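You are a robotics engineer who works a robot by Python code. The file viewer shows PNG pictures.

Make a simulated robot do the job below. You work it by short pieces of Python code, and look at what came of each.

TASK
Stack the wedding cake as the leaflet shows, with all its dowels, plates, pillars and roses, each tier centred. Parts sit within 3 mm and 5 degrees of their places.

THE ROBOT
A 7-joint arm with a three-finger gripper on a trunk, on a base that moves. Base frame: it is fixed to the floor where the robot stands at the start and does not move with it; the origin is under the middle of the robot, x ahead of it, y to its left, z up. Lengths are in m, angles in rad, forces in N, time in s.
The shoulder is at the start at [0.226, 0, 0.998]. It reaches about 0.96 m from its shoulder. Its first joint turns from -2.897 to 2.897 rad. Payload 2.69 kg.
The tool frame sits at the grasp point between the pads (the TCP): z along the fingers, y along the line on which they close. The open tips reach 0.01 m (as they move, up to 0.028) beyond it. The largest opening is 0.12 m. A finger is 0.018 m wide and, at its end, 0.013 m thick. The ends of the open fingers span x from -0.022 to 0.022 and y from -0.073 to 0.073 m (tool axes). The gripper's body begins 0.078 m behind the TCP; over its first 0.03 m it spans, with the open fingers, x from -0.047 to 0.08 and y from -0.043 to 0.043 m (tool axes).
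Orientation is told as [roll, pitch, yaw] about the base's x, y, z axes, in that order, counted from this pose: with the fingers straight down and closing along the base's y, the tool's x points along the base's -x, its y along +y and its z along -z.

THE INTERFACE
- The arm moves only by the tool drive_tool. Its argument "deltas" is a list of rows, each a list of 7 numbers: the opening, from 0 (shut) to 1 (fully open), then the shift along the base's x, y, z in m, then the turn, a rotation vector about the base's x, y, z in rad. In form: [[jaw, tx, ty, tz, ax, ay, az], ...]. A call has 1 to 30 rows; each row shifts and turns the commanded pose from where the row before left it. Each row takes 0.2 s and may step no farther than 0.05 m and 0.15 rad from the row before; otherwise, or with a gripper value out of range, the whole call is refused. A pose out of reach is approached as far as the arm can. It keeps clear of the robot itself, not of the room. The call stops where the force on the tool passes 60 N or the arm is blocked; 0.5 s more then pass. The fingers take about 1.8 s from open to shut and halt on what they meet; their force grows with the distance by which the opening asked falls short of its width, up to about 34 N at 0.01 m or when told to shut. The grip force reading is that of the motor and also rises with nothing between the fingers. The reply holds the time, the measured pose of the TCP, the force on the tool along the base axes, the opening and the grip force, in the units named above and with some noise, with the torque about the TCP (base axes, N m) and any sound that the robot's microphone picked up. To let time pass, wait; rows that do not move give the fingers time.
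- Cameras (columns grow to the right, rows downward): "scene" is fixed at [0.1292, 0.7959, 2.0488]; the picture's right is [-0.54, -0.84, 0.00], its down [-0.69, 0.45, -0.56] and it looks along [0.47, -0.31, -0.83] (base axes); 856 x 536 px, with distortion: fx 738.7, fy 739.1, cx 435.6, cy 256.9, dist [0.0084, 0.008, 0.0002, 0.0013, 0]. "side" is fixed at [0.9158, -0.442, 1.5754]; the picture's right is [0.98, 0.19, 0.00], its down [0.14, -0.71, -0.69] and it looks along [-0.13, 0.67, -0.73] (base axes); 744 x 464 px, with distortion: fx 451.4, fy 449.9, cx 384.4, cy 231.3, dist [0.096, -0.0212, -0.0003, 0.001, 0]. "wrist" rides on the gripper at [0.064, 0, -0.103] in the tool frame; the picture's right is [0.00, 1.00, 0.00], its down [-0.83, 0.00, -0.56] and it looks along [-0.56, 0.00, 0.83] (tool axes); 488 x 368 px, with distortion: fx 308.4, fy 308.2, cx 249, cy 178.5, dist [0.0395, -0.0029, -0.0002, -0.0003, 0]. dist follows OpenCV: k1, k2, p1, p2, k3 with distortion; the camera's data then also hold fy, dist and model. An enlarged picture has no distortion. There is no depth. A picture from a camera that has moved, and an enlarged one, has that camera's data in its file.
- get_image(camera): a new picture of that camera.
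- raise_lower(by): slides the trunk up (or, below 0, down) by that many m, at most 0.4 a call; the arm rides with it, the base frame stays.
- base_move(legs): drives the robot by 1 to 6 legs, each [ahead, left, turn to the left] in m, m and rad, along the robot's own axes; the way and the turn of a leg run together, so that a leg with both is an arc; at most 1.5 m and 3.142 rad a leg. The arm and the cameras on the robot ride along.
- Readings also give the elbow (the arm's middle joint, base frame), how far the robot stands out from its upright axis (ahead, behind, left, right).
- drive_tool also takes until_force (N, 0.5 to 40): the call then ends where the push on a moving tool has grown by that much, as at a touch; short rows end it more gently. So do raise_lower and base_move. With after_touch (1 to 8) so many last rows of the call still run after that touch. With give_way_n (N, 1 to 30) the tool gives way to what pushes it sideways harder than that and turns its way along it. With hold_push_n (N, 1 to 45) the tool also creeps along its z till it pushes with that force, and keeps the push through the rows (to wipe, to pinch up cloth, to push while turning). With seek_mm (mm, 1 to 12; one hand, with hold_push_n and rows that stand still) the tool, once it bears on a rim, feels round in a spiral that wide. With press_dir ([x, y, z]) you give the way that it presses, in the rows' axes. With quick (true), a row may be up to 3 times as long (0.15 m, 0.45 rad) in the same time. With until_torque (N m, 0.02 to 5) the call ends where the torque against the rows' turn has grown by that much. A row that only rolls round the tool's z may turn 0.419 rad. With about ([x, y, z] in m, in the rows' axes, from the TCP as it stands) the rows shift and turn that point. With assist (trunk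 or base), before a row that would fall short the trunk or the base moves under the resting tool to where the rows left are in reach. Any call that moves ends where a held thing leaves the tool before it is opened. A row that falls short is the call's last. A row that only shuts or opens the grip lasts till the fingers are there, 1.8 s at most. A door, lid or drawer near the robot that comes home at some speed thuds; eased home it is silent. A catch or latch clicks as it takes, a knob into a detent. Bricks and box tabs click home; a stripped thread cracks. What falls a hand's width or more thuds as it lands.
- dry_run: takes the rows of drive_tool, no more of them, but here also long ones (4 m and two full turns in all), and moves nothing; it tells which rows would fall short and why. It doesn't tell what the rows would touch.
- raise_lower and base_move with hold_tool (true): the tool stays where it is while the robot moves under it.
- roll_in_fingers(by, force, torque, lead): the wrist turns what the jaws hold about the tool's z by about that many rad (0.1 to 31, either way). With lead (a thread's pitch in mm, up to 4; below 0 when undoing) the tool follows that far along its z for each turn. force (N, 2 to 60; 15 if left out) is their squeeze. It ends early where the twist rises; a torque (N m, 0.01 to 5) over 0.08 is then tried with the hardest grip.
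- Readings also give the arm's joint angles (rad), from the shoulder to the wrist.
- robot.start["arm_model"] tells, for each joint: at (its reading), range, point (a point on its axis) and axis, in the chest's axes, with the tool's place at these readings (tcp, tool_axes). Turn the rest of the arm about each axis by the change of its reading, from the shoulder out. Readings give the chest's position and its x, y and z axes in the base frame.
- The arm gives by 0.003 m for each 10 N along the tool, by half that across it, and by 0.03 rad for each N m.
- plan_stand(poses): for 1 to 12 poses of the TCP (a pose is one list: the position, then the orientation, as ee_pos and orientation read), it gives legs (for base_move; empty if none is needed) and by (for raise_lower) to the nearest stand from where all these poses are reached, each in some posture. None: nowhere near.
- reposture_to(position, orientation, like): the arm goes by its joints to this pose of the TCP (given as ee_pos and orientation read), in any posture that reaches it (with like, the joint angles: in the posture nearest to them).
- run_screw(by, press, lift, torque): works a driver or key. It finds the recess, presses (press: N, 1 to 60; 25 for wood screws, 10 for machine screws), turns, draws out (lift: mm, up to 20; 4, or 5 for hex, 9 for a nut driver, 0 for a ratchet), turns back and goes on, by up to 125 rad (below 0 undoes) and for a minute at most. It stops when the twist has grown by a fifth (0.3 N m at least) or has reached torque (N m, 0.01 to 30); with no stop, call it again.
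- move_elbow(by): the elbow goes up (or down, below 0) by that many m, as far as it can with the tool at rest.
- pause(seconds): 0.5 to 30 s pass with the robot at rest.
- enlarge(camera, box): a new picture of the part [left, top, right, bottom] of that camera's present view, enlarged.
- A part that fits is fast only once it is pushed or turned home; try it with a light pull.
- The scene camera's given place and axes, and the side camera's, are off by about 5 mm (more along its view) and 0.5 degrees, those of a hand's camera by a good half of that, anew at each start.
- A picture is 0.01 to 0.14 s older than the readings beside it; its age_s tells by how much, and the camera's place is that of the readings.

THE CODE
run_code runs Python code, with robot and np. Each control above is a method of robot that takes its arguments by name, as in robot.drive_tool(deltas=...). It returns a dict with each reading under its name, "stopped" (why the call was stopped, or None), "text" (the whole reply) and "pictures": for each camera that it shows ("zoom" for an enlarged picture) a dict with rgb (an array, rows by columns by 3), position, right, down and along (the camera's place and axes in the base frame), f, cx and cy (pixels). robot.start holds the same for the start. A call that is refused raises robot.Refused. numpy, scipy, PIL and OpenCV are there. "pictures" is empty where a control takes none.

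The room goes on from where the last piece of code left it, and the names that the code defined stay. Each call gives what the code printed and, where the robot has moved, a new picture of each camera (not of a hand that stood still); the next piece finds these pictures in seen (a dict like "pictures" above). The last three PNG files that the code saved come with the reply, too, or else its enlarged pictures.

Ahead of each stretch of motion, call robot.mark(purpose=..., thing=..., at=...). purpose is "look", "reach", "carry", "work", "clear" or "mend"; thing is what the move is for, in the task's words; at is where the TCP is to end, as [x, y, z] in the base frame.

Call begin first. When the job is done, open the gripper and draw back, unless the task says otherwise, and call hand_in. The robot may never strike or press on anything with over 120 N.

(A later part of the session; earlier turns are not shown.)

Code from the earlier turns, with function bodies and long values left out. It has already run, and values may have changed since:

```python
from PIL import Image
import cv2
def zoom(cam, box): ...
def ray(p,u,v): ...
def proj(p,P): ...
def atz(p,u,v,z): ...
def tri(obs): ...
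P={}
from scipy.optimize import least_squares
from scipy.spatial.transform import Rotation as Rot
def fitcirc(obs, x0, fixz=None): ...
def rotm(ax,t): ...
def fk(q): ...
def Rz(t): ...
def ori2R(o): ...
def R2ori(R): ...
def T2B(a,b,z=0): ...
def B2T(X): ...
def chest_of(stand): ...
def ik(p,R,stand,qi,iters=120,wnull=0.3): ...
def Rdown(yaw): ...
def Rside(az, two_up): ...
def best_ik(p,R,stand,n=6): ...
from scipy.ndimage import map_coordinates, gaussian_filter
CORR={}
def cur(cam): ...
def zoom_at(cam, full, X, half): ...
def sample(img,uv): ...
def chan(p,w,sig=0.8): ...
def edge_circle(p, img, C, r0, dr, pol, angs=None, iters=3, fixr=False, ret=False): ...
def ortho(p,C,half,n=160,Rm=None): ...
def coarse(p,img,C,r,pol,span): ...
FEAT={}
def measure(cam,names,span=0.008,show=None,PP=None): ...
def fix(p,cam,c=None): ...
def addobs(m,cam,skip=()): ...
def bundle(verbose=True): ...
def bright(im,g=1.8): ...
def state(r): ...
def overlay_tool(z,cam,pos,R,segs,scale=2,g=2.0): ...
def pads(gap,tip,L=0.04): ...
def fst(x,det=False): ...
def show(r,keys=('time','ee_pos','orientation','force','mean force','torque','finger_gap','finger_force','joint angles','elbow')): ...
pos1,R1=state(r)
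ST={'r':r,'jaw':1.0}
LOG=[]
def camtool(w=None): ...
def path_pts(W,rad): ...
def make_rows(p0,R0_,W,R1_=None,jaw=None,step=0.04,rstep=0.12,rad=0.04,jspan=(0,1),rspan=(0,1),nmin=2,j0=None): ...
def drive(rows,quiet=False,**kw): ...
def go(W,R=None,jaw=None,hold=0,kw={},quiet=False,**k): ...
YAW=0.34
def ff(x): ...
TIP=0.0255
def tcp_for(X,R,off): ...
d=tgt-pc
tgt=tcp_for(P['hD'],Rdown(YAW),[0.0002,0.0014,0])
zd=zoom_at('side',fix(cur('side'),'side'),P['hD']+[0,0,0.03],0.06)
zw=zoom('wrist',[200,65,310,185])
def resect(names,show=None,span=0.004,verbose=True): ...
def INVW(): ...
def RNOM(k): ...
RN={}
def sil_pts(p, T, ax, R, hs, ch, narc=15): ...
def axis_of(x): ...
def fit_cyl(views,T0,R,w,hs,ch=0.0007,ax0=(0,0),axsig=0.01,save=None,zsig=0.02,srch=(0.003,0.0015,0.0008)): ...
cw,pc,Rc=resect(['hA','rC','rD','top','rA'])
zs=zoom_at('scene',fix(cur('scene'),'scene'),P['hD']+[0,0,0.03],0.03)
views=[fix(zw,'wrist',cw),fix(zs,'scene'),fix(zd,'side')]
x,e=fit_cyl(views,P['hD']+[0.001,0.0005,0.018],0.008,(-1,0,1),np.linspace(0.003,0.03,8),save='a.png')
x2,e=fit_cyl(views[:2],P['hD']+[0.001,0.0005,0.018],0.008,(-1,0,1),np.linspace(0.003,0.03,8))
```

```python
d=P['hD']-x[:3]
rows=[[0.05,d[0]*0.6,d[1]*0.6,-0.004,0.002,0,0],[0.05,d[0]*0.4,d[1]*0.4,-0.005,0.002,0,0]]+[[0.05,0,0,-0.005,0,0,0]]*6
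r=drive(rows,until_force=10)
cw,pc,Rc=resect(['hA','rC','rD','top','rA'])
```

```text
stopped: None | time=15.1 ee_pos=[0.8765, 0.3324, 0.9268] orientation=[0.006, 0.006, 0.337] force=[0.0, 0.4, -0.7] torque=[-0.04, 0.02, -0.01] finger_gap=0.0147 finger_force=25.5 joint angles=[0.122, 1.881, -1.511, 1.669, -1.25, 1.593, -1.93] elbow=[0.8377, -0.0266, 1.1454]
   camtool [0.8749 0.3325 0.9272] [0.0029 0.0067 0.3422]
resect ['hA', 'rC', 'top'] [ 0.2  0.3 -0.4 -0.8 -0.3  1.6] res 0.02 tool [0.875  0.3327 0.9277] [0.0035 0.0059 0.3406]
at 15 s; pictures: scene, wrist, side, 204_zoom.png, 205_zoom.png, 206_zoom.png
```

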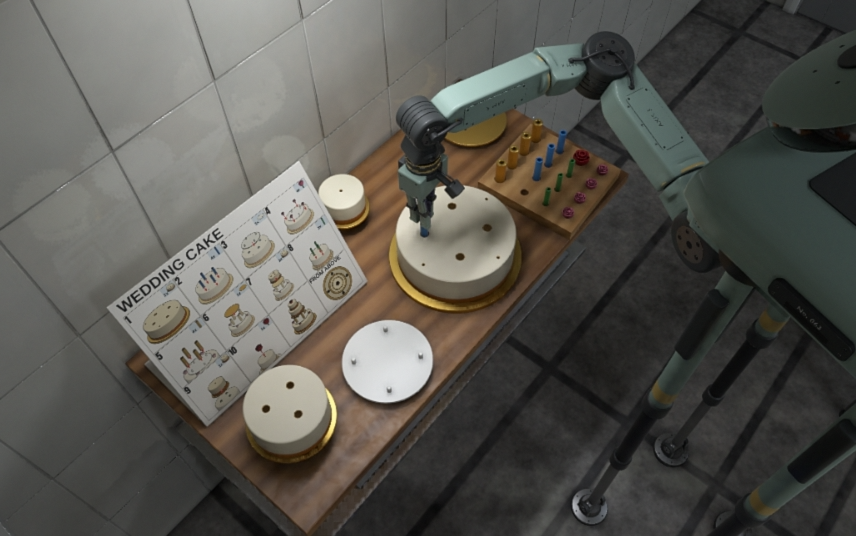

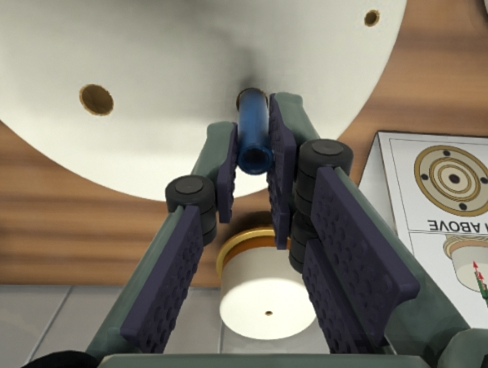

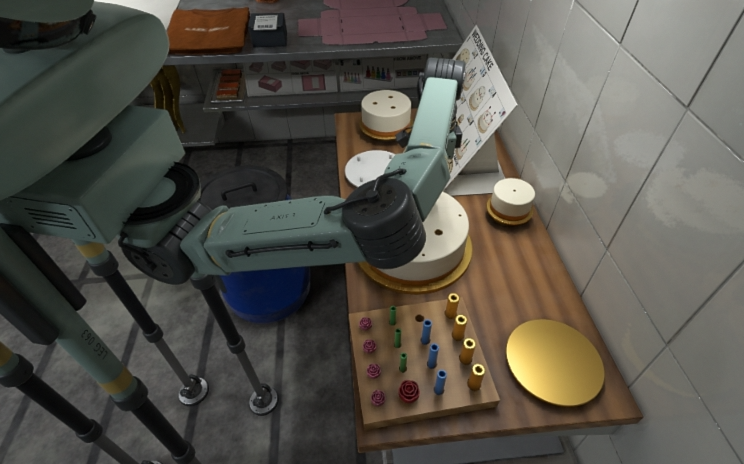

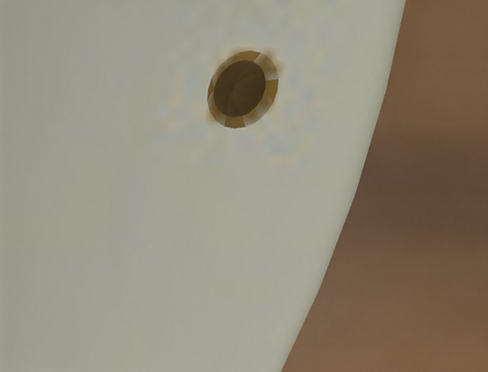

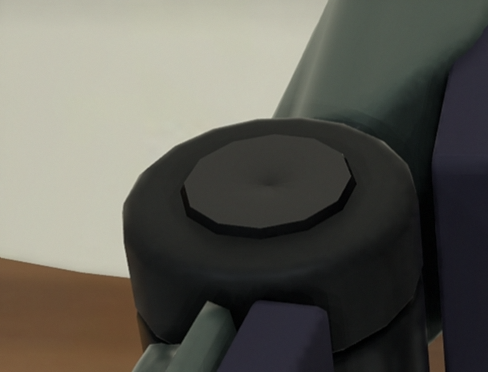

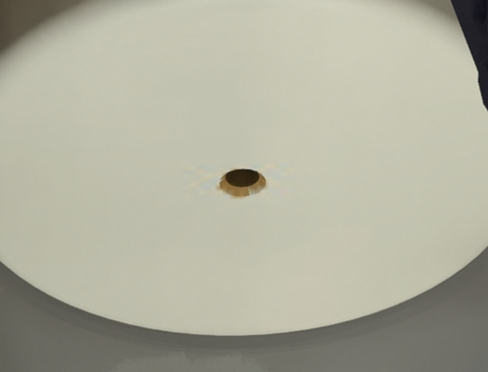

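```python
def tiny(): Image.fromarray(np.zeros((8,8,3),np.uint8)).save('t.png')
dz=0.881-pc[2]
rows=[[0.05,0,0,dz/9,-0.003/9,-0.005/9,0]]*9
r=drive(rows,until_force=15)
cw,pc,Rc=resect(['hA','rC','rD','top'])
zs=zoom_at('scene',fix(cur('scene'),'scene'),P['hD']+[0,0,0.01],0.03); zw=zoom('wrist',[200,85,310,205])
Image.fromarray(bright(zw['rgb'])).save('a.png')
```

```text
stopped: None | time=17.4 ee_pos=[0.876, 0.3327, 0.88] orientation=[0.002, 0.0, 0.337] force=[-2.9, -0.8, -0.9] torque=[-0.09, 0.08, 0.03] finger_gap=0.0147 finger_force=26.1 joint angles=[0.124, 1.826, -1.576, 1.714, -1.321, 1.527, -1.906] elbow=[0.8394, -0.028, 1.1203]
   camtool [0.8748 0.3335 0.8808] [ 0.0015 -0.0032  0.3421]
resect ['hA', 'rC'] [-0.9 -0.2 -0.2  0.2 -1.   0.9] res 0.02 tool [0.8749 0.3325 0.8808] [ 0.0012 -0.0031  0.3408]
at 17 s; pictures: scene, wrist, side, a.png
```

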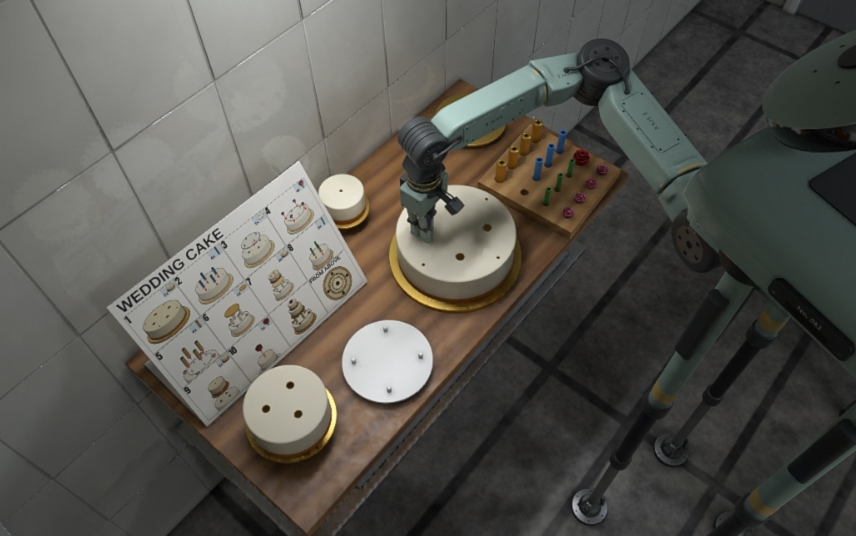

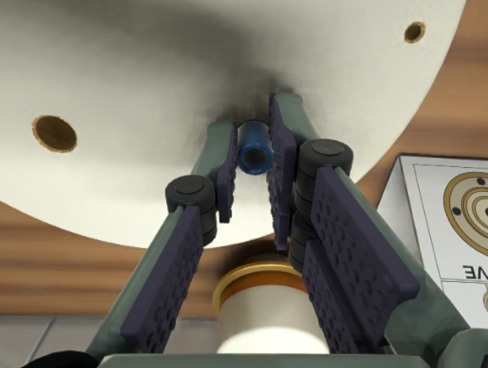

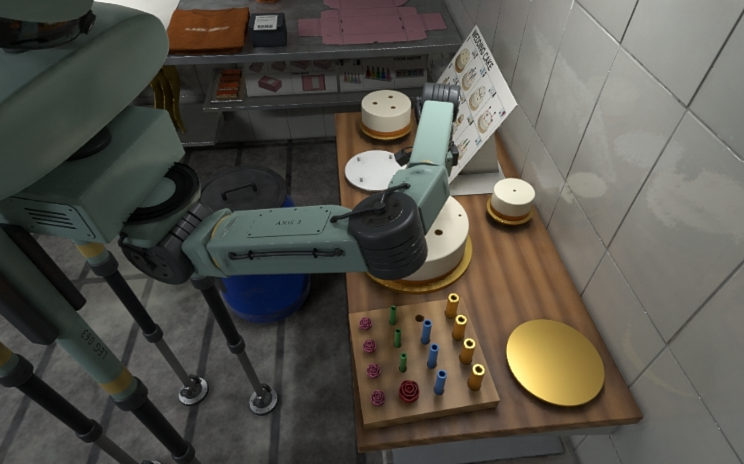

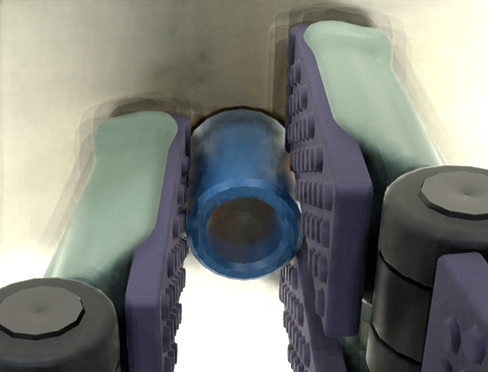

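```python
robot.mark(purpose='clear',thing='blue dowel',at=[0.875,0.333,0.881])
r=drive([[0.24,0,0,0,0,0,0]])
zw=zoom('wrist',[200,85,310,205]); Image.fromarray(bright(zw['rgb'],1.3)).save('a.png')
```

```text
stopped: None | time=18.1 ee_pos=[0.876, 0.3328, 0.88] orientation=[0.002, -0.002, 0.336] force=[-0.9, -0.7, 0.3] mean force=[-0.33, -0.4, -0.13] torque=[-0.04, 0.01, 0.02] finger_gap=0.0285 finger_force=0.1 joint angles=[0.124, 1.826, -1.576, 1.714, -1.321, 1.527, -1.906] elbow=[0.8394, -0.028, 1.1203]
   camtool [0.8749 0.3336 0.8808] [ 0.0014 -0.0033  0.342 ]
at 18 s; pictures: scene, wrist, side, a.png
```

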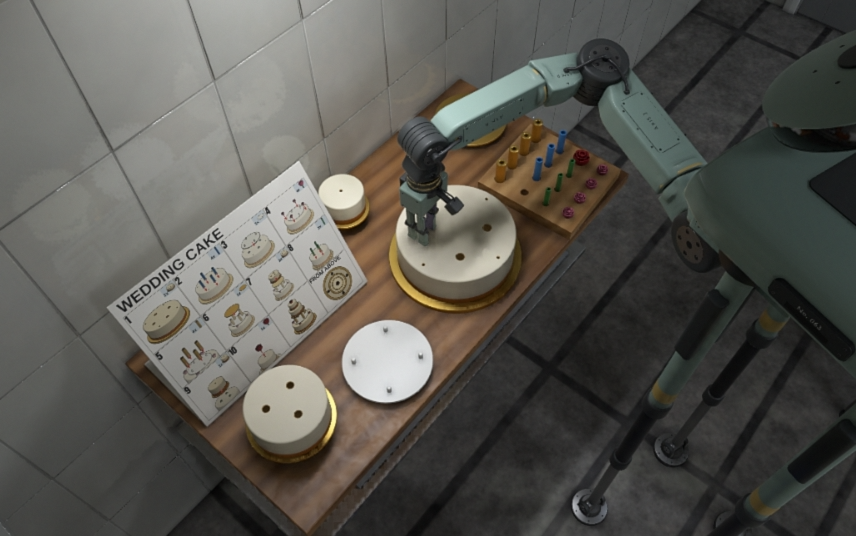

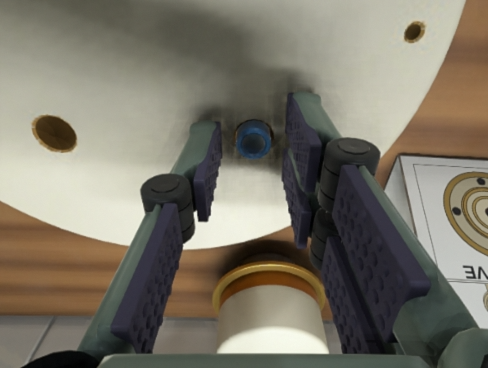

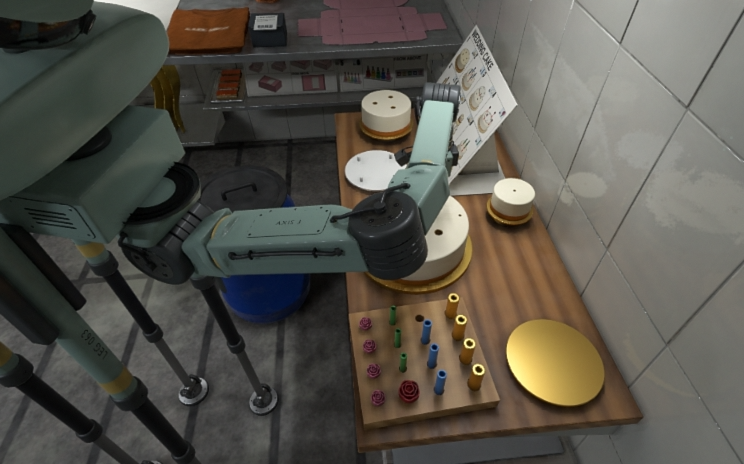

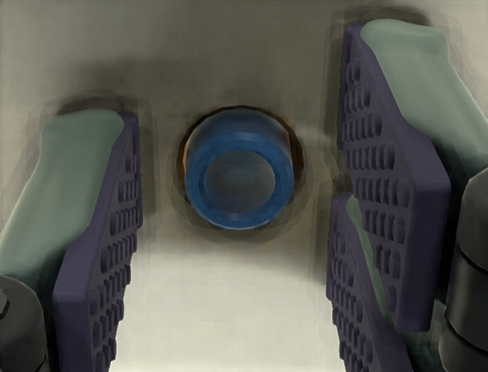

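```python
cum=np.cumsum([l[5] for l in LOG],0)
for l,c in zip(LOG,cum): print(l[0],np.round((l[1]-c[:3]-pos1)*1e3,1),np.round((l[2]-c[:3]-pos1)*1e3,1),np.round((l[3]-c[3:])*1e3,1),np.round((l[4]-c[3:])*1e3,1))
```

```text
8.9 [-0.8  0.2 -3.1] [-1.6  0.5 -3.5] [-3.2 -2.  -9.9] [-3.2  1.8 -5.5]
9.6 [-0.8  1.1 -2.2] [-1.   1.7 -2.5] [-3.6 -4.7 -9.5] [-3.1 -4.1 -3. ]
10.5 [-0.7  0.5 -1.3] [-1.4  1.4  0.2] [-3.6 -4.7 -9.5] [-1.7 -4.  -3.9]
13.2 [-0.6  0.9 -2.5] [-0.   1.8 -2.7] [-2.4 -2.1 -6.9] [-2.3 -1.2 -2.5]
15.1 [ 1.   0.1 -2. ] [-0.5  0.2 -1.6] [ 1.6  2.9 -6.9] [-1.5  3.6 -1.8]
17.4 [ 0.5  0.4 -2.1] [-0.7  1.2 -1.3] [ 0.6  1.9 -6.9] [ 0.2 -1.3 -1.9]
18.1 [ 0.5  0.5 -2.1] [-0.6  1.3 -1.3] [ 0.6 -0.1 -7.9] [ 0.1 -1.4 -1.9]
at 18 s; pictures: none, as the robot has not moved
```

```python
CMD={'p':pos1+cum[-1,:3]+np.array([-0.6,0.6,-1.8])*1e-3,'R':ori2R(cum[-1,3:]+np.array([-0.0015,-0.001,-0.003]))}
def measured(r=None):
    r=ST['r'] if r is None else r
    pc,Rc=camtool(); pe,Re=state(r)
    rv=Rot.from_matrix(Re@Rc.T).as_rotvec()
    return (pc+pe)/2, Rot.from_rotvec(rv*0.25).as_matrix()@Rc
def drive(rows,quiet=False,gain=0.25,**kw):
    for i in range(0,len(rows),30):
        part=rows[i:i+30]
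        r=robot.drive_tool(deltas=part,**kw); ST['r']=r; ST['jaw']=part[-1][0]
        for w in part:
            CMD['p']=CMD['p']+np.array(w[1:4]); CMD['R']=Rot.from_rotvec(w[4:7]).as_matrix()@CMD['R']
        if r['stopped']: break
    pm,Rm=measured(r); dp=pm-CMD['p']; dr=Rot.from_matrix(Rm@CMD['R'].T).as_rotvec()
    g=1.0 if (r['stopped'] or np.linalg.norm(dp)>0.005 or 'hold_push_n' in kw or 'give_way_n' in kw) else gain
    CMD['p']=CMD['p']+g*dp; CMD['R']=Rot.from_rotvec(g*dr).as_matrix()@CMD['R']
    if not quiet: show(r,('time','ee_pos','force','mean force','torque','finger_gap','finger_force','joint angles')); print('   err',np.round(dp*1e3,1),np.round(dr*1e3,1))
    return r
def go(W,R=None,jaw=None,hold=0,kw={},quiet=False,**k):
    rows=make_rows(CMD['p'],CMD['R'],W,R,jaw,**k); rows+=[[rows[-1][0],0,0,0,0,0,0]]*hold
    return drive(rows,quiet=quiet,**kw)
OFF_BLUE=[0.0,0.0013,TIP-0.016]
def reach_pin(name,off,thing,jaw,ztrav,yaw=None):
    R=Rdown(YAW if yaw is None else yaw); tgt=tcp_for(P[name],R,off); p=CMD['p']
    robot.mark(purpose='reach',thing=thing,at=list(map(float,tgt)))
    r=go([[p[0],p[1],ztrav],[tgt[0],tgt[1],ztrav],tgt],R,jaw=jaw,rad=[0.03,0.025],jspan=(0.1,0.6),rspan=(0.1,0.8))
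    return tgt
tgt=reach_pin('blue2',OFF_BLUE,'blue dowel',0.25,0.92)
cw,pc,Rc=resect(['blue3','blue4','gold1','gold2','gold3','green1','green2']); print('off',(tgt-pc)*1e3); tiny()
```

```text
stopped: None | time=21.0 ee_pos=[0.905, 0.0158, 0.8579] force=[0.8, 1.7, 0.3] torque=[0.01, -0.01, -0.01] finger_gap=0.0285 finger_force=0.1 joint angles=[0.977, 1.719, -1.487, 2.101, -1.4, 1.567, -2.353]
   err [-1.9 -0.8 -1.1] [ 0.6  0.9 -6.8]
resect ['blue3', 'blue4', 'gold2'] [ 1.1 -0.7 -0.   0.3  0.6  0.4] res 0.02 tool [0.9031 0.0163 0.8582] [0.0019 0.0009 0.3343]
off [3.3246 0.1816 1.1049]
at 21 s; pictures: scene, wrist, side, t.png
```

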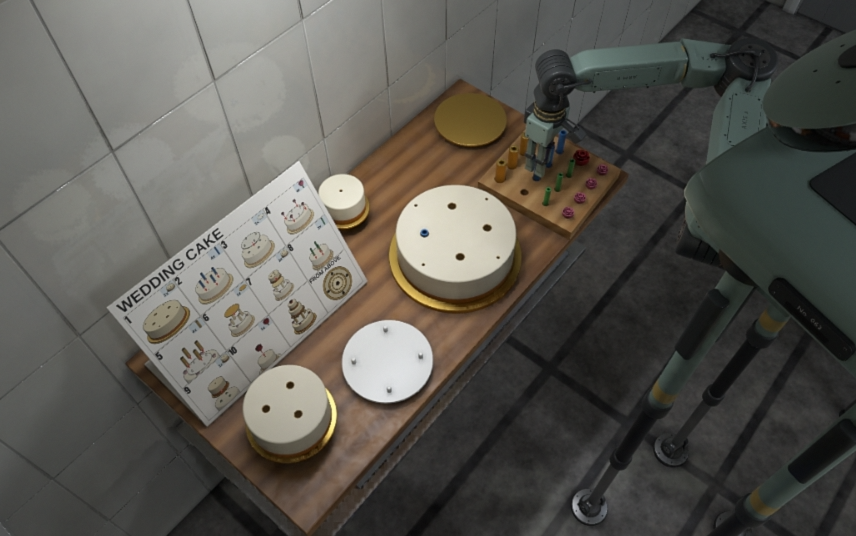

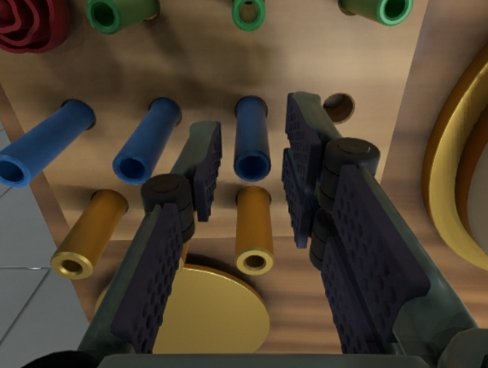

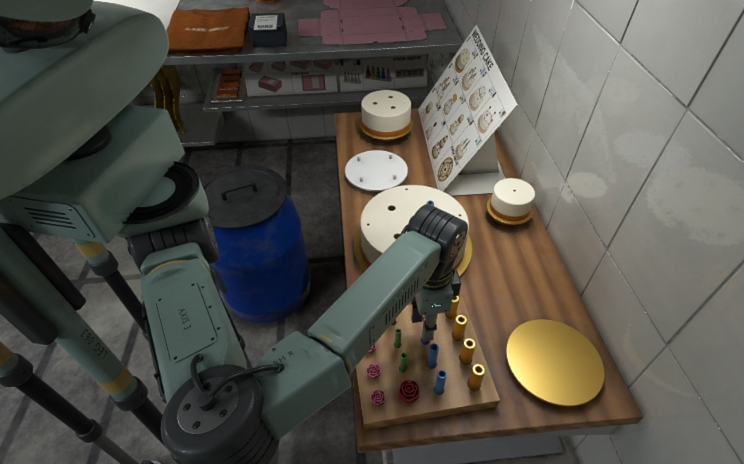

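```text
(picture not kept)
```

```python
cw,pc,Rc=resect(['blue2','blue3','blue4','gold1','gold2','gold3','green1','green2']); print('off',(tgt-pc)*1e3)
def close_on(tgt,pc,jmid,jend,gain=0.85):
    d=(tgt-pc)*gain
    r=drive([[jmid,*map(float,d),0,0,0],[jend,0,0,0,0,0,0]],gain=0.0)
    CMD['p']=CMD['p']-d*0.5
    return r
r=close_on(tgt,pc,0.2,0.05)
cw,pc,Rc=resect(['blue3','blue4','gold1','gold2','gold3','green1','green2']); print('off',(tgt-pc)*1e3)
zw=zoom('wrist',[200,65,310,185]); Image.fromarray(bright(zw['rgb'],1.5)).save('a.png')
```

```text
resect ['blue3', 'blue4', 'gold2'] [ 1.1 -0.7 -0.   0.3  0.6  0.4] res 0.02 tool [0.9031 0.0163 0.8582] [0.0019 0.0009 0.3343]
off [3.3252 0.1826 1.1057]
stopped: None | time=21.8 ee_pos=[0.9082, 0.0156, 0.8589] force=[-0.3, 0.0, 0.4] torque=[0.0, 0.02, 0.01] finger_gap=0.0147 finger_force=28.3 joint angles=[0.97, 1.721, -1.487, 2.089, -1.4, 1.569, -2.358]
   err [-0.4 -0.6 -1.1] [ 0.1  1.2 -4.3]
resect ['blue3', 'blue4', 'gold2'] [ 1.  -1.1 -0.9  0.1  0.2  1.3] res 0.03 tool [0.9068 0.0165 0.8589] [0.0018 0.0014 0.3344]
off [-0.4091 -0.0639  0.361 ]
at 22 s; pictures: scene, wrist, side, a.png
```

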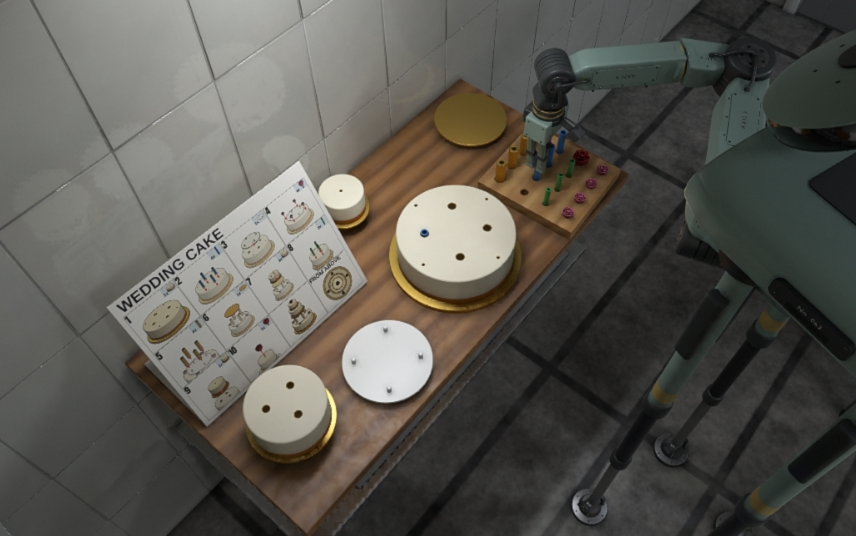

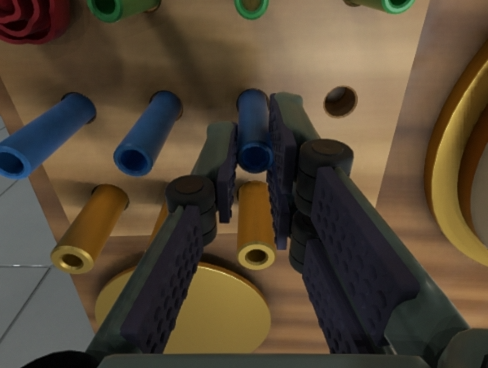

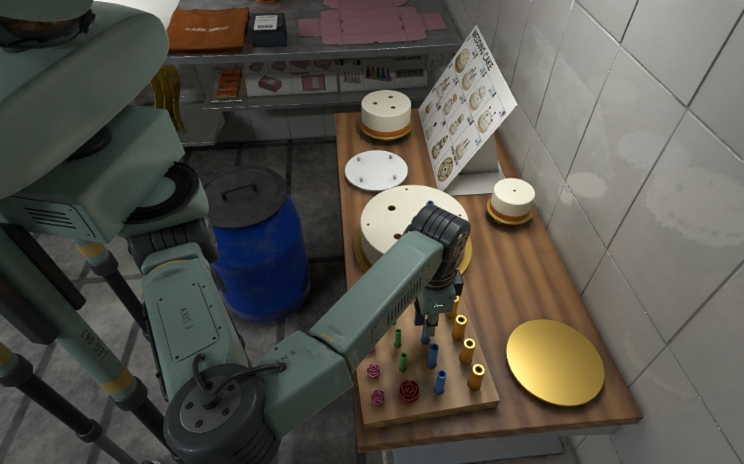

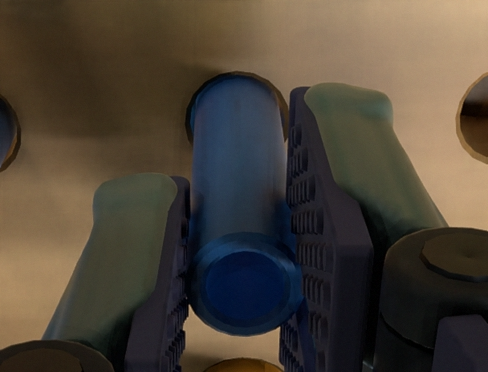

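```python
def carry_pin(hole,off,thing,ztrav,hover,zend,yaw=None,rad=(0.06,0.025)):
    R=Rdown(YAW if yaw is None else yaw); p=CMD['p']; tgt=tcp_for(np.array(hole)+[0,0,hover],R,off)
    robot.mark(purpose='carry',thing=thing,at=[float(tgt[0]),float(tgt[1]),zend])
    r=go([[p[0],p[1],ztrav],[tgt[0],tgt[1],ztrav],tgt],R,rad=list(rad),rspan=(0.25,0.85))
    return tgt
def tip_measure(refs,off,R,w,hs=None,ch=0.0007,box=(200,65,310,185),side=False):
    cw,pc,Rc=resect(refs); T0=pc+Rc@np.array(off); ax=-Rc[:,2]
    zw=zoom('wrist',box); zs=zoom_at('scene',fix(cur('scene'),'scene'),T0+[0,0,0.01],0.03)
    views=[fix(zw,'wrist',cw),fix(zs,'scene')]
    if side: views.append(fix(zoom_at('side',fix(cur('side'),'side'),T0+[0,0,0.01],0.03),'side'))
    x,e=fit_cyl(views,T0,R,w,np.linspace(0.003,0.028,8) if hs is None else hs,ch=ch,ax0=ax[:2]/ax[2],save='a.png',zsig=0.004)
    print('tip',x,'fit',round(e,2),'in tool',np.round(Rc.T@(x[:3]-pc)*1e3,1)); return x,pc,Rc
HELD_BLUE=[-0.0002,0.0013,0.0935]
carry_pin(P['hC'],HELD_BLUE,'blue dowel',0.975,0.010,0.881)
x,pc,Rc=tip_measure(['hA','hB','rB','rC','rD','rA','top'],HELD_BLUE,0.008,(-1,0,1)); print('tip-hole',(x[:3]-P['hC'])*1e3)
```

```text
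stopped: None | time=24.9 ee_pos=[0.7928, 0.3053, 0.9585] force=[-0.3, 0.0, 0.2] torque=[0.01, -0.03, -0.01] finger_gap=0.0147 finger_force=28.4 joint angles=[0.202, 1.92, -1.368, 1.925, -1.175, 1.628, -1.721]
   err [3.3 1.3 2.9] [-0.1 -1.1  0.3]
resect ['hA', 'hB', 'rA', 'top'] [-0.4 -1.2  0.8  1.5 -0.8  1.4] res 0.06 tool [0.7918 0.3054 0.9583] [-0.0001 -0.0002  0.3401]
tip [0.7906 0.3064 0.8646 0.0055 0.0072] fit 0.1 in tool [ 0.8  1.4 93.7]
tip-hole [ 1.5948  0.7132 11.9028]
at 25 s; pictures: scene, wrist, side, a.png
```

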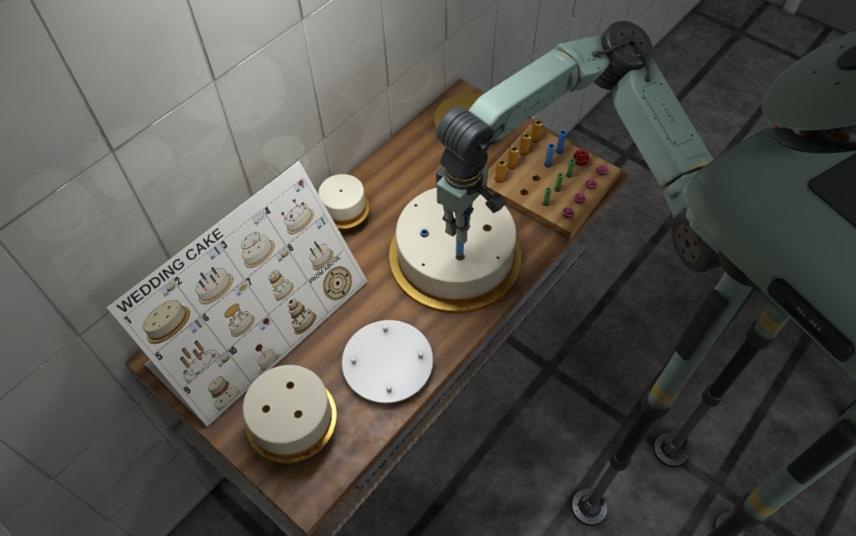

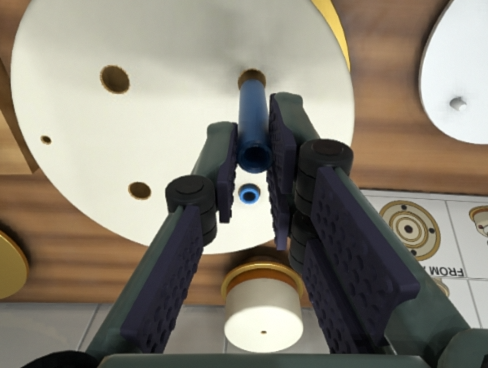

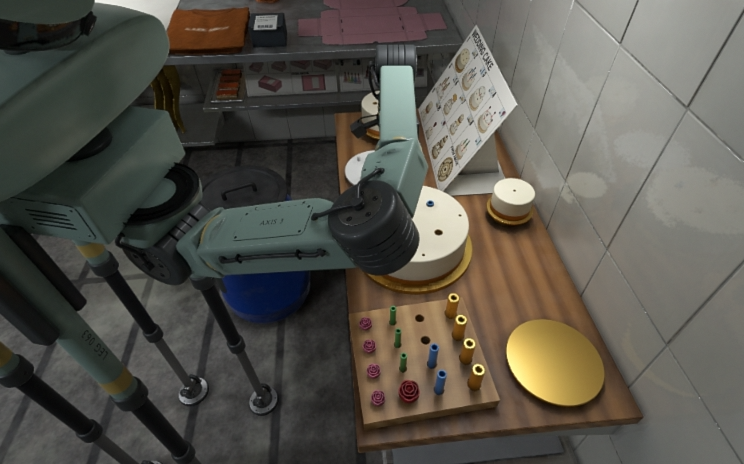

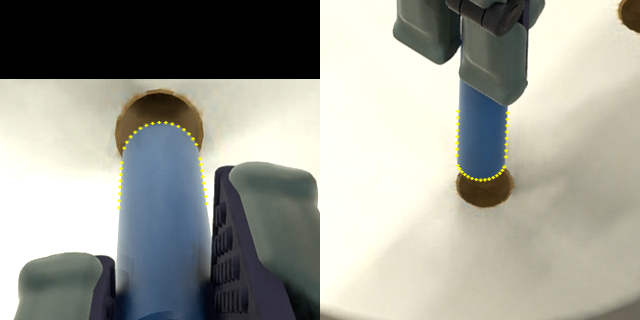

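```python
r=robot.pause(seconds=0.5); show(r); print(r['robot x, y, heading'],r['chest position'])
x,pc,Rc=tip_measure(['hA','hB','rB','rC','rD','rA','top'],HELD_BLUE,0.008,(-1,0,1)); print('tip-hole',(x[:3]-P['hC'])*1e3); tiny()
```

```text
stopped: None | time=25.4 ee_pos=[0.7928, 0.3051, 0.9586] orientation=[-0.001, 0.001, 0.338] force=[-0.2, 0.1, 0.2] mean force=[-0.11, -0.17, -0.44] torque=[0.02, -0.02, 0.02] finger_gap=0.0147 finger_force=27.8 joint angles=[0.204, 1.92, -1.368, 1.925, -1.175, 1.628, -1.721] elbow=[0.8281, -0.0521, 1.1622]
[0.2671, -0.0123, -0.012] [0.391, -0.015, 1.0297]
resect ['hA', 'hB', 'rA', 'top'] [-0.4 -1.2  0.8  1.5 -0.3  0.6] res 0.06 tool [0.7918 0.3052 0.9584] [-0.0005 -0.0003  0.3418]
tip [0.7906 0.3062 0.8648 0.0042 0.0073] fit 0.11 in tool [ 0.8  1.4 93.6]
tip-hole [ 1.5665  0.5137 12.1355]
at 25 s; pictures: scene, wrist, side, a.png, t.png
```

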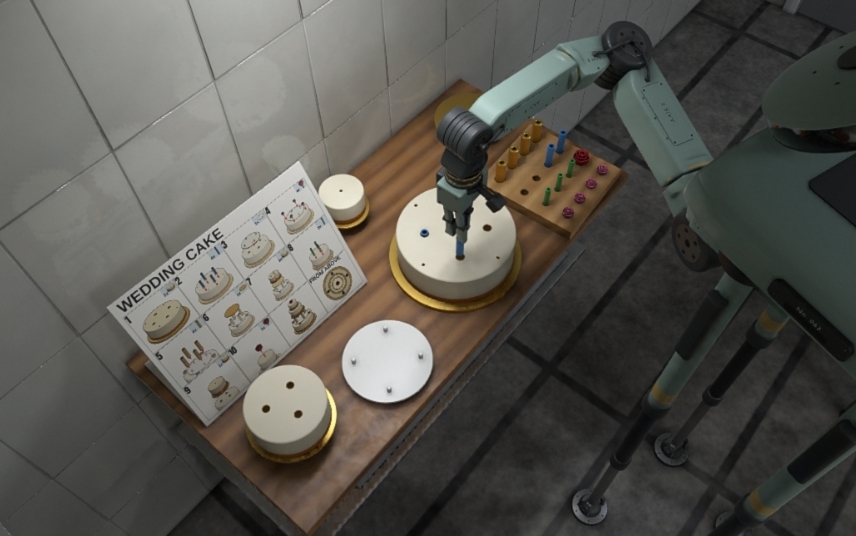

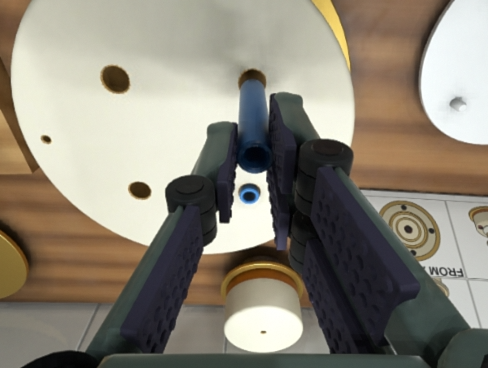

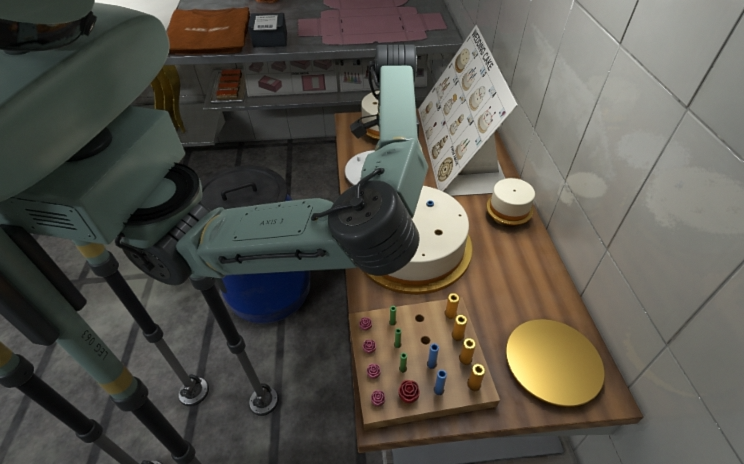

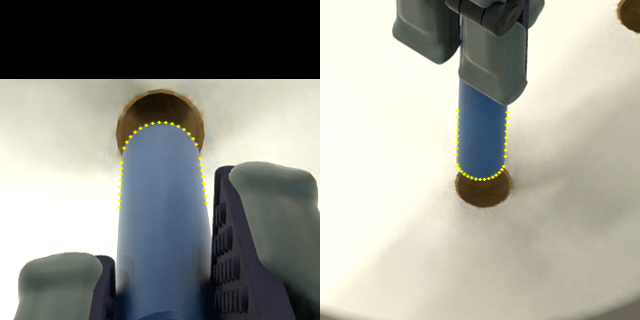

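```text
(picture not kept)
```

```python
def sync(pc,Rc,g=0.6):
    CMD['p']=CMD['p']+g*(pc-CMD['p']); CMD['R']=Rot.from_rotvec(g*Rot.from_matrix(Rc@CMD['R'].T).as_rotvec()).as_matrix()@CMD['R']
def insert(x,pc,Rc,hole,zend,force=12,gain=0.9,after=None):
    sync(pc,Rc,1.0)
    d=(np.array(hole)-x[:3])*gain; dz=zend-pc[2]; n=int(np.ceil(-dz/0.005)); j=ST['jaw']; rows=[]
    for i in range(n):
        w=0.65 if i==0 else 0.35 if i==1 else 0
        rows.append([j,float(d[0]*w),float(d[1]*w),float(dz/n),0,0,0])
    return drive(rows,until_force=force)
r=insert(x,pc,Rc,P['hC'],0.8808)
if not r['stopped']:
    robot.mark(purpose='clear',thing='blue dowel',at=list(map(float,CMD['p'])))
    r=drive([[0.24,0,0,0,0,0,0]])
cw,pc,Rc=resect(['hA','hB','rB','rC','rD','rA','top']); sync(pc,Rc); tiny()
```

```text
stopped: None | time=29.0 ee_pos=[0.7902, 0.3049, 0.8794] force=[0.0, 0.7, -0.2] torque=[-0.02, 0.03, -0.01] finger_gap=0.0147 finger_force=28.5 joint angles=[0.199, 1.829, -1.504, 2.009, -1.309, 1.52, -1.681]
   err [-0.5  0.3 -1.3] [0.4 2.1 0. ]
stopped: None | time=29.7 ee_pos=[0.7897, 0.3052, 0.8791] force=[0.0, -0.4, 2.9] mean force=[0.06, 0.0, 1.78] torque=[-0.06, 0.03, 0.01] finger_gap=0.0284 finger_force=0.1 joint angles=[0.199, 1.829, -1.504, 2.007, -1.309, 1.52, -1.681]
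   err [-0.4  0.3 -0.8] [-0.5  1.3  0.4]
resect ['hA', 'hB', 'rD'] [-0.2 -0.6 -0.4 -1.1 -0.9  1.9] res 0.03 tool [0.7896 0.3046 0.8804] [0.0003 0.0007 0.3413]
at 30 s; pictures: scene, wrist, side, t.png
```

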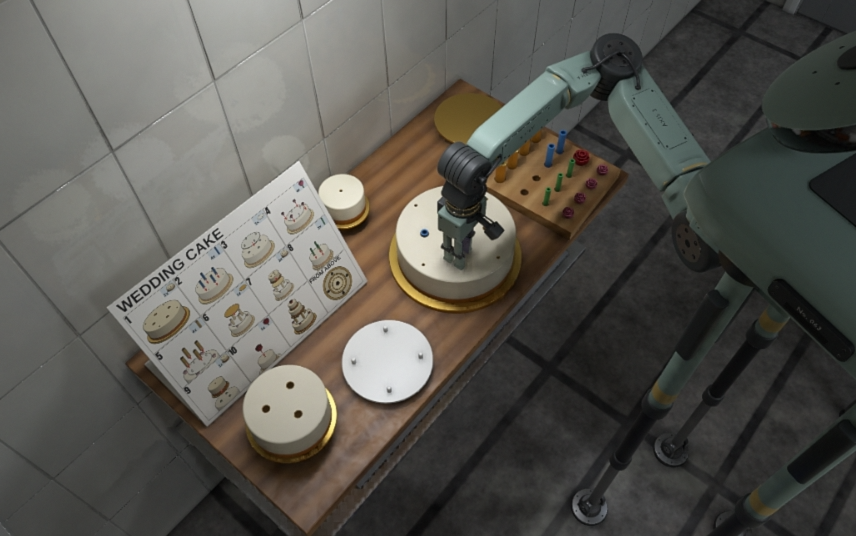

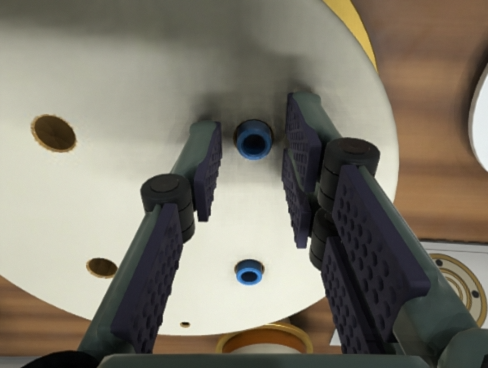

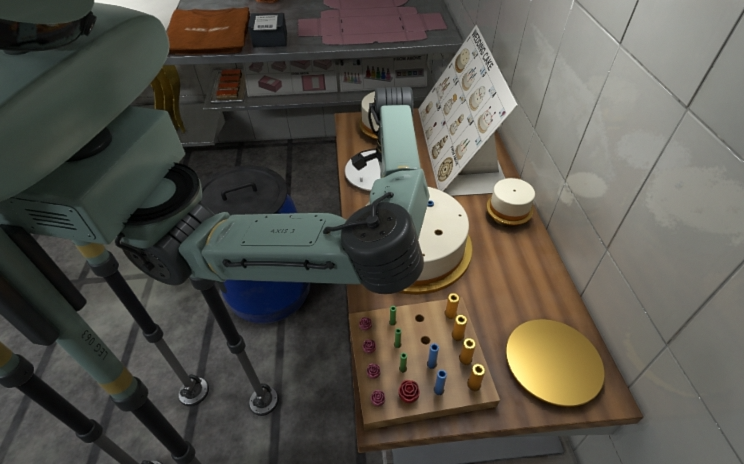

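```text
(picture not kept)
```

```python
def close_on(tgt,pc,Rc,jmid,jend,gain=0.8):
    sync(pc,Rc,0.6); d=(tgt-pc)*gain
    if np.linalg.norm(d)<0.0006: return drive([[jend,0,0,0,0,0,0]])
    return drive([[jmid,*map(float,d),0,0,0],[jend,0,0,0,0,0,0]])
TRAY=['blue3','blue4','gold1','gold2','gold3','gold4','green1','green2','green3']
tgt=reach_pin('blue3',OFF_BLUE,'blue dowel',0.25,0.92)
cw,pc,Rc=resect(TRAY); print('off',(tgt-pc)*1e3)
assert np.linalg.norm(tgt-pc)<0.005
r=close_on(tgt,pc,Rc,0.2,0.05); assert 0.014<r['finger_gap']<0.0155
TRAY.remove('blue3')
carry_pin(P['hA'],HELD_BLUE,'blue dowel',0.975,0.010,0.8825)
x,pc,Rc=tip_measure(['hB','rB','rC','rD','rA','top'],HELD_BLUE,0.008,(-1,0,1)); print('tip-hole',(x[:3]-P['hA'])*1e3)
```

```text
stopped: None | time=33.3 ee_pos=[0.9212, -0.0298, 0.8601] force=[-0.1, -0.2, 0.5] torque=[0.0, -0.01, -0.01] finger_gap=0.0296 finger_force=0.1 joint angles=[1.047, 1.639, -1.436, 2.044, -1.45, 1.662, -2.48]
   err [-2.   0.3  0.6] [-3.2 -0.5 -3.2]
resect ['blue4', 'gold1', 'gold3'] [ 0.4 -1.3 -0.8 -0.  -0.3  1.5] res 0.16 tool [ 0.9208 -0.0299  0.8599] [-0.0027  0.001   0.3363]
off [ 3.0009 -0.195  -0.5253]
stopped: None | time=34.3 ee_pos=[0.926, -0.0304, 0.8587] force=[0.0, -0.6, -1.2] torque=[0.0, -0.01, -0.01] finger_gap=0.0143 finger_force=28.4 joint angles=[1.042, 1.637, -1.44, 2.033, -1.454, 1.66, -2.485]
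   err [ 1.5 -0.5 -0.1] [-0.5  0.5 -0.4]
stopped: None | time=37.2 ee_pos=[0.9067, 0.2509, 0.9572] force=[0.5, -0.3, 0.3] torque=[0.03, 0.01, 0.0] finger_gap=0.0143 finger_force=21.1 joint angles=[0.339, 1.901, -1.435, 1.742, -1.222, 1.646, -2.047]
   err [3.4 3.6 0.9] [-3.9 -0.6 -2.3]
resect [] [0. 0. 0. 0. 0. 0.] res None tool [0.9064 0.2503 0.9568] [-0.0042  0.0013  0.3389]
tip [ 0.9053  0.2509  0.8605 -0.018   0.0073] fit 0.17 in tool [ 0.7  1.3 96.3]
tip-hole [2.331  2.6068 7.8939]
at 37 s; pictures: scene, wrist, side, a.png
```

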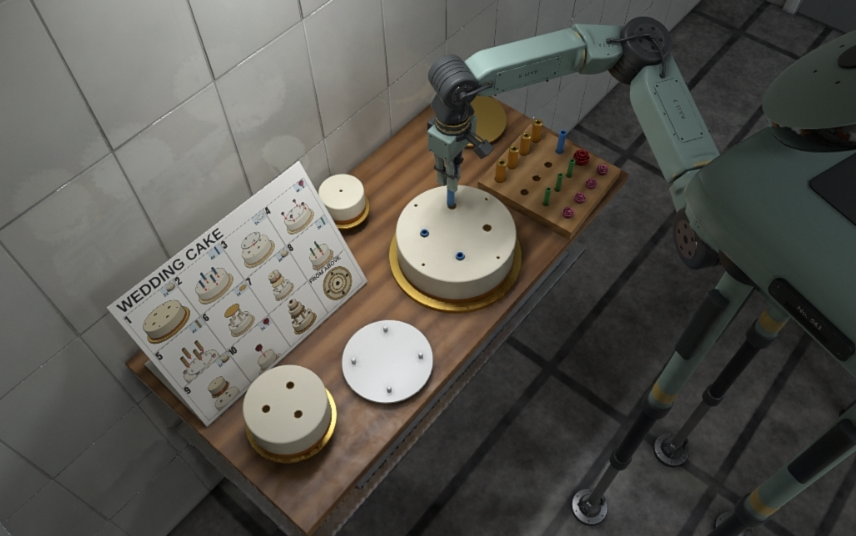

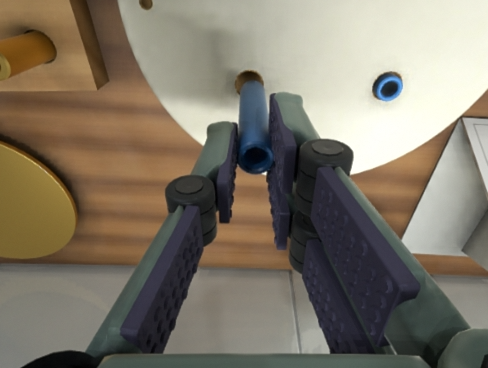

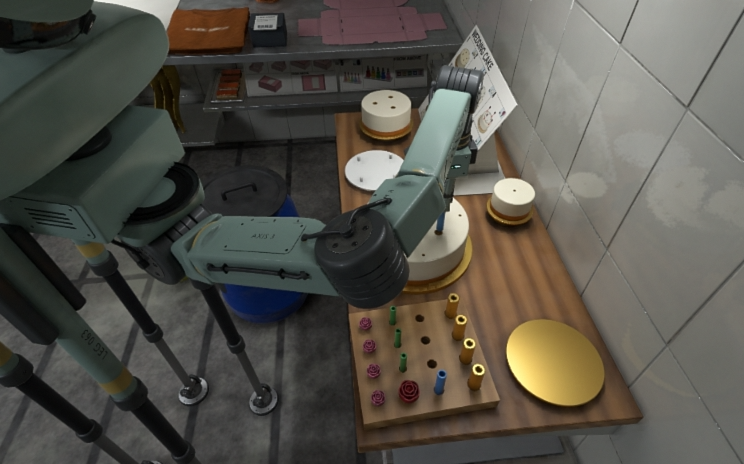

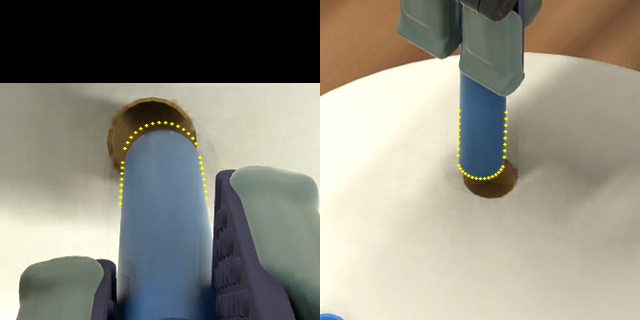

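```python
def add_feature(name,X0,feat,cams=('scene','side'),rn=None,span=0.004):
    P[name]=np.array(X0,float); FEAT[name]=feat; obs=[]
    for c in cams:
        m=measure(c,[name],span=span)
        if name in m and m[name]['e']<0.00015: obs.append((fix(m[name]['p'],c),*m[name]['uv'])); print('  ',name,c,round(m[name]['r']*1e3,2),round(m[name]['e']*1e3,2))
    if len(obs)>1: P[name],res=tri(obs); print(name,P[name],np.round(res,5))
    elif obs: P[name]=atz(*obs[0],X0[2]); print(name,P[name],'one view')
    if rn: RN[name]=rn
for k in 'DC': add_feature('d'+k,P['h'+k]+[0,0,0.0035],(0.0053,(0,0.3,0.7),1),cams=('scene',),rn=0.0051)
def hole_arc(name,cw0=None,half=1.15,span=0.003):
    # the part of a hole's rim that the held part leaves in view of the wrist camera
    full=fix(cur('wrist'),'wrist'); z=zoom_at('wrist',full,P[name],0.02); zc=fix(z,'wrist'); r0,w,pol=FEAT[name]; img=chan(z,w)
    v=full['position']-P[name]; a0=np.arctan2(v[1],v[0]); C=P[name].copy()
    for dr in (span,0.0012):
        C,r_,e=edge_circle(zc,img,C,RNOM(name),dr,pol,angs=a0+np.linspace(-half,half,40),fixr=True)
    return dict(p={a:b for a,b in z.items() if a!='rgb'},uv=proj(zc,C)[0],r=r_,e=e,C=C)
def resect(names,show=None,span=0.004,verbose=True,arcs=()):
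    m=measure('wrist',names,span=span,show=show)
    for k in arcs: m[k]=hole_arc(k)
    m={k:o for k,o in m.items() if o['e']<0.00015 and abs(o['r']-RNOM(k))<0.0004 and np.linalg.norm(o['C']-P[k])<0.005}
    c0=CORR['wrist']
    def f(c):
        out=[]
        for k,o in m.items():
            p=fix(o['p'],'wrist',c); d=(P[k]-p['position'])@p['along']; out+=list((proj(p,P[k])[0]-o['uv'])*d/p['f']/0.0001)
        return np.r_[out,(c-c0)/np.r_[[0.001]*3,[0.002]*3]]
    s=least_squares(f,c0,x_scale=0.001,loss='soft_l1',f_scale=2)
    w=cur('wrist'); wt=fix(fix(w,'wrist',s.x),'wrist',INVW()); pc,Rc=camtool(wt)
    if verbose: print('resect',list(m),np.round((s.x-c0)*1e3,1),'res',np.round(np.abs(s.fun[:-6]).max()*0.1,2) if m else None,'tool',pc,R2ori(Rc))
    return s.x,pc,Rc
def tip_measure(refs,off,R,w,hs=None,ch=0.0007,box=(200,65,310,185),side=False,arcs=(),axsig=0.005):
    cw,pc,Rc=resect(refs,arcs=arcs); T0=pc+Rc@np.array(off); ax=-Rc[:,2]
    zw=zoom('wrist',box); zs=zoom_at('scene',fix(cur('scene'),'scene'),T0+[0,0,0.01],0.03)
    views=[fix(zw,'wrist',cw),fix(zs,'scene')]
    if side: views.append(fix(zoom_at('side',fix(cur('side'),'side'),T0+[0,0,0.01],0.03),'side'))
    x,e=fit_cyl(views,T0,R,w,np.linspace(0.003,0.028,8) if hs is None else hs,ch=ch,ax0=ax[:2]/ax[2],save='a.png',zsig=0.002,axsig=axsig,srch=(0.002,0.0012,0.0008))
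    print('tip',x,'fit',round(e,2),'in tool',np.round(Rc.T@(x[:3]-pc)*1e3,1)); return x,pc,Rc
x,pc,Rc=tip_measure(['dD','rA'],HELD_BLUE,0.008,(-0.6,-0.4,1),side=True,arcs=['hA']); print('tip-hole',(x[:3]-P['hA'])*1e3)
```

```text
dD scene 5.09 0.04
dD [0.8759 0.3334 0.8561] one view
   dC scene 5.11 0.06
dC [0.7905 0.3055 0.8562] one view
resect ['dD', 'hA'] [ 0.2 -2.7  3.9  1.  -1.4  2.9] res 0.09 tool [0.9062 0.2503 0.952 ] [-0.0038  0.0023  0.3357]
tip [ 0.9048  0.2511  0.861  -0.0066  0.0076] fit 0.12 in tool [ 0.9  1.6 91. ]
tip-hole [1.8247 2.786  8.4161]
at 37 s; pictures: a.png
```

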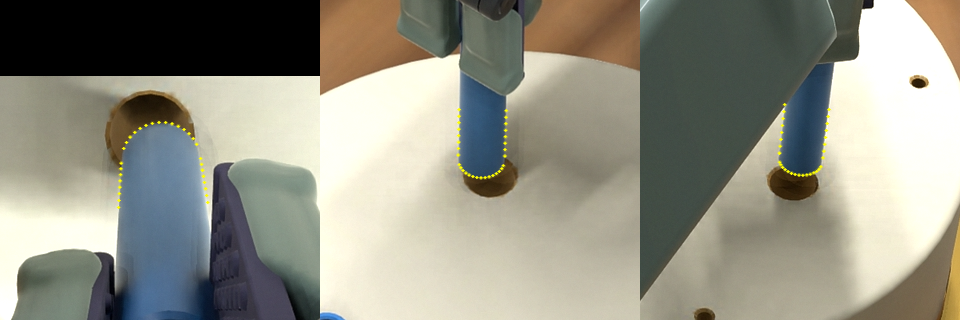

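```python
def seat_feature(name,hole,feat,rn,zg=0.005):
    P[name]=P[hole]+[0,0,zg]; FEAT[name]=feat; RN[name]=rn
    m=measure('scene',[name],span=0.004)[name]; o,d=ray(fix(m['p'],'scene'),*m['uv'])
    t=((P[hole]-o)[:2]@d[:2])/(d[:2]@d[:2]); P[name]=o+d*t; print(name,'proud',np.round((P[name]-P[hole])*1e3,1),round(m['r']*1e3,2),round(m['e']*1e3,2))
BF=(0.0053,(0,0.3,0.7),1)
for k in 'DC': seat_feature('d'+k,'h'+k,BF,0.0051)
x,pc,Rc=tip_measure(['dD','rA'],HELD_BLUE,0.008,(-0.6,-0.4,1),side=True,arcs=['hA']); print('tip-hole',(x[:3]-P['hA'])*1e3)
```

```text
dD proud [0.1 0.2 5.5] 5.09 0.04
dC proud [0.4 0.6 5.3] 5.11 0.06
resect ['dD', 'hA'] [ 0.1 -1.4 -0.3  1.1 -0.1  0.5] res 0.02 tool [0.905  0.2499 0.9563] [-0.004   0.0024  0.3385]
tip [ 0.9047  0.251   0.861  -0.0057  0.0074] fit 0.08 in tool [-0.3  1.5 95.2]
tip-hole [1.7443 2.7716 8.4006]
at 37 s; pictures: a.png
```

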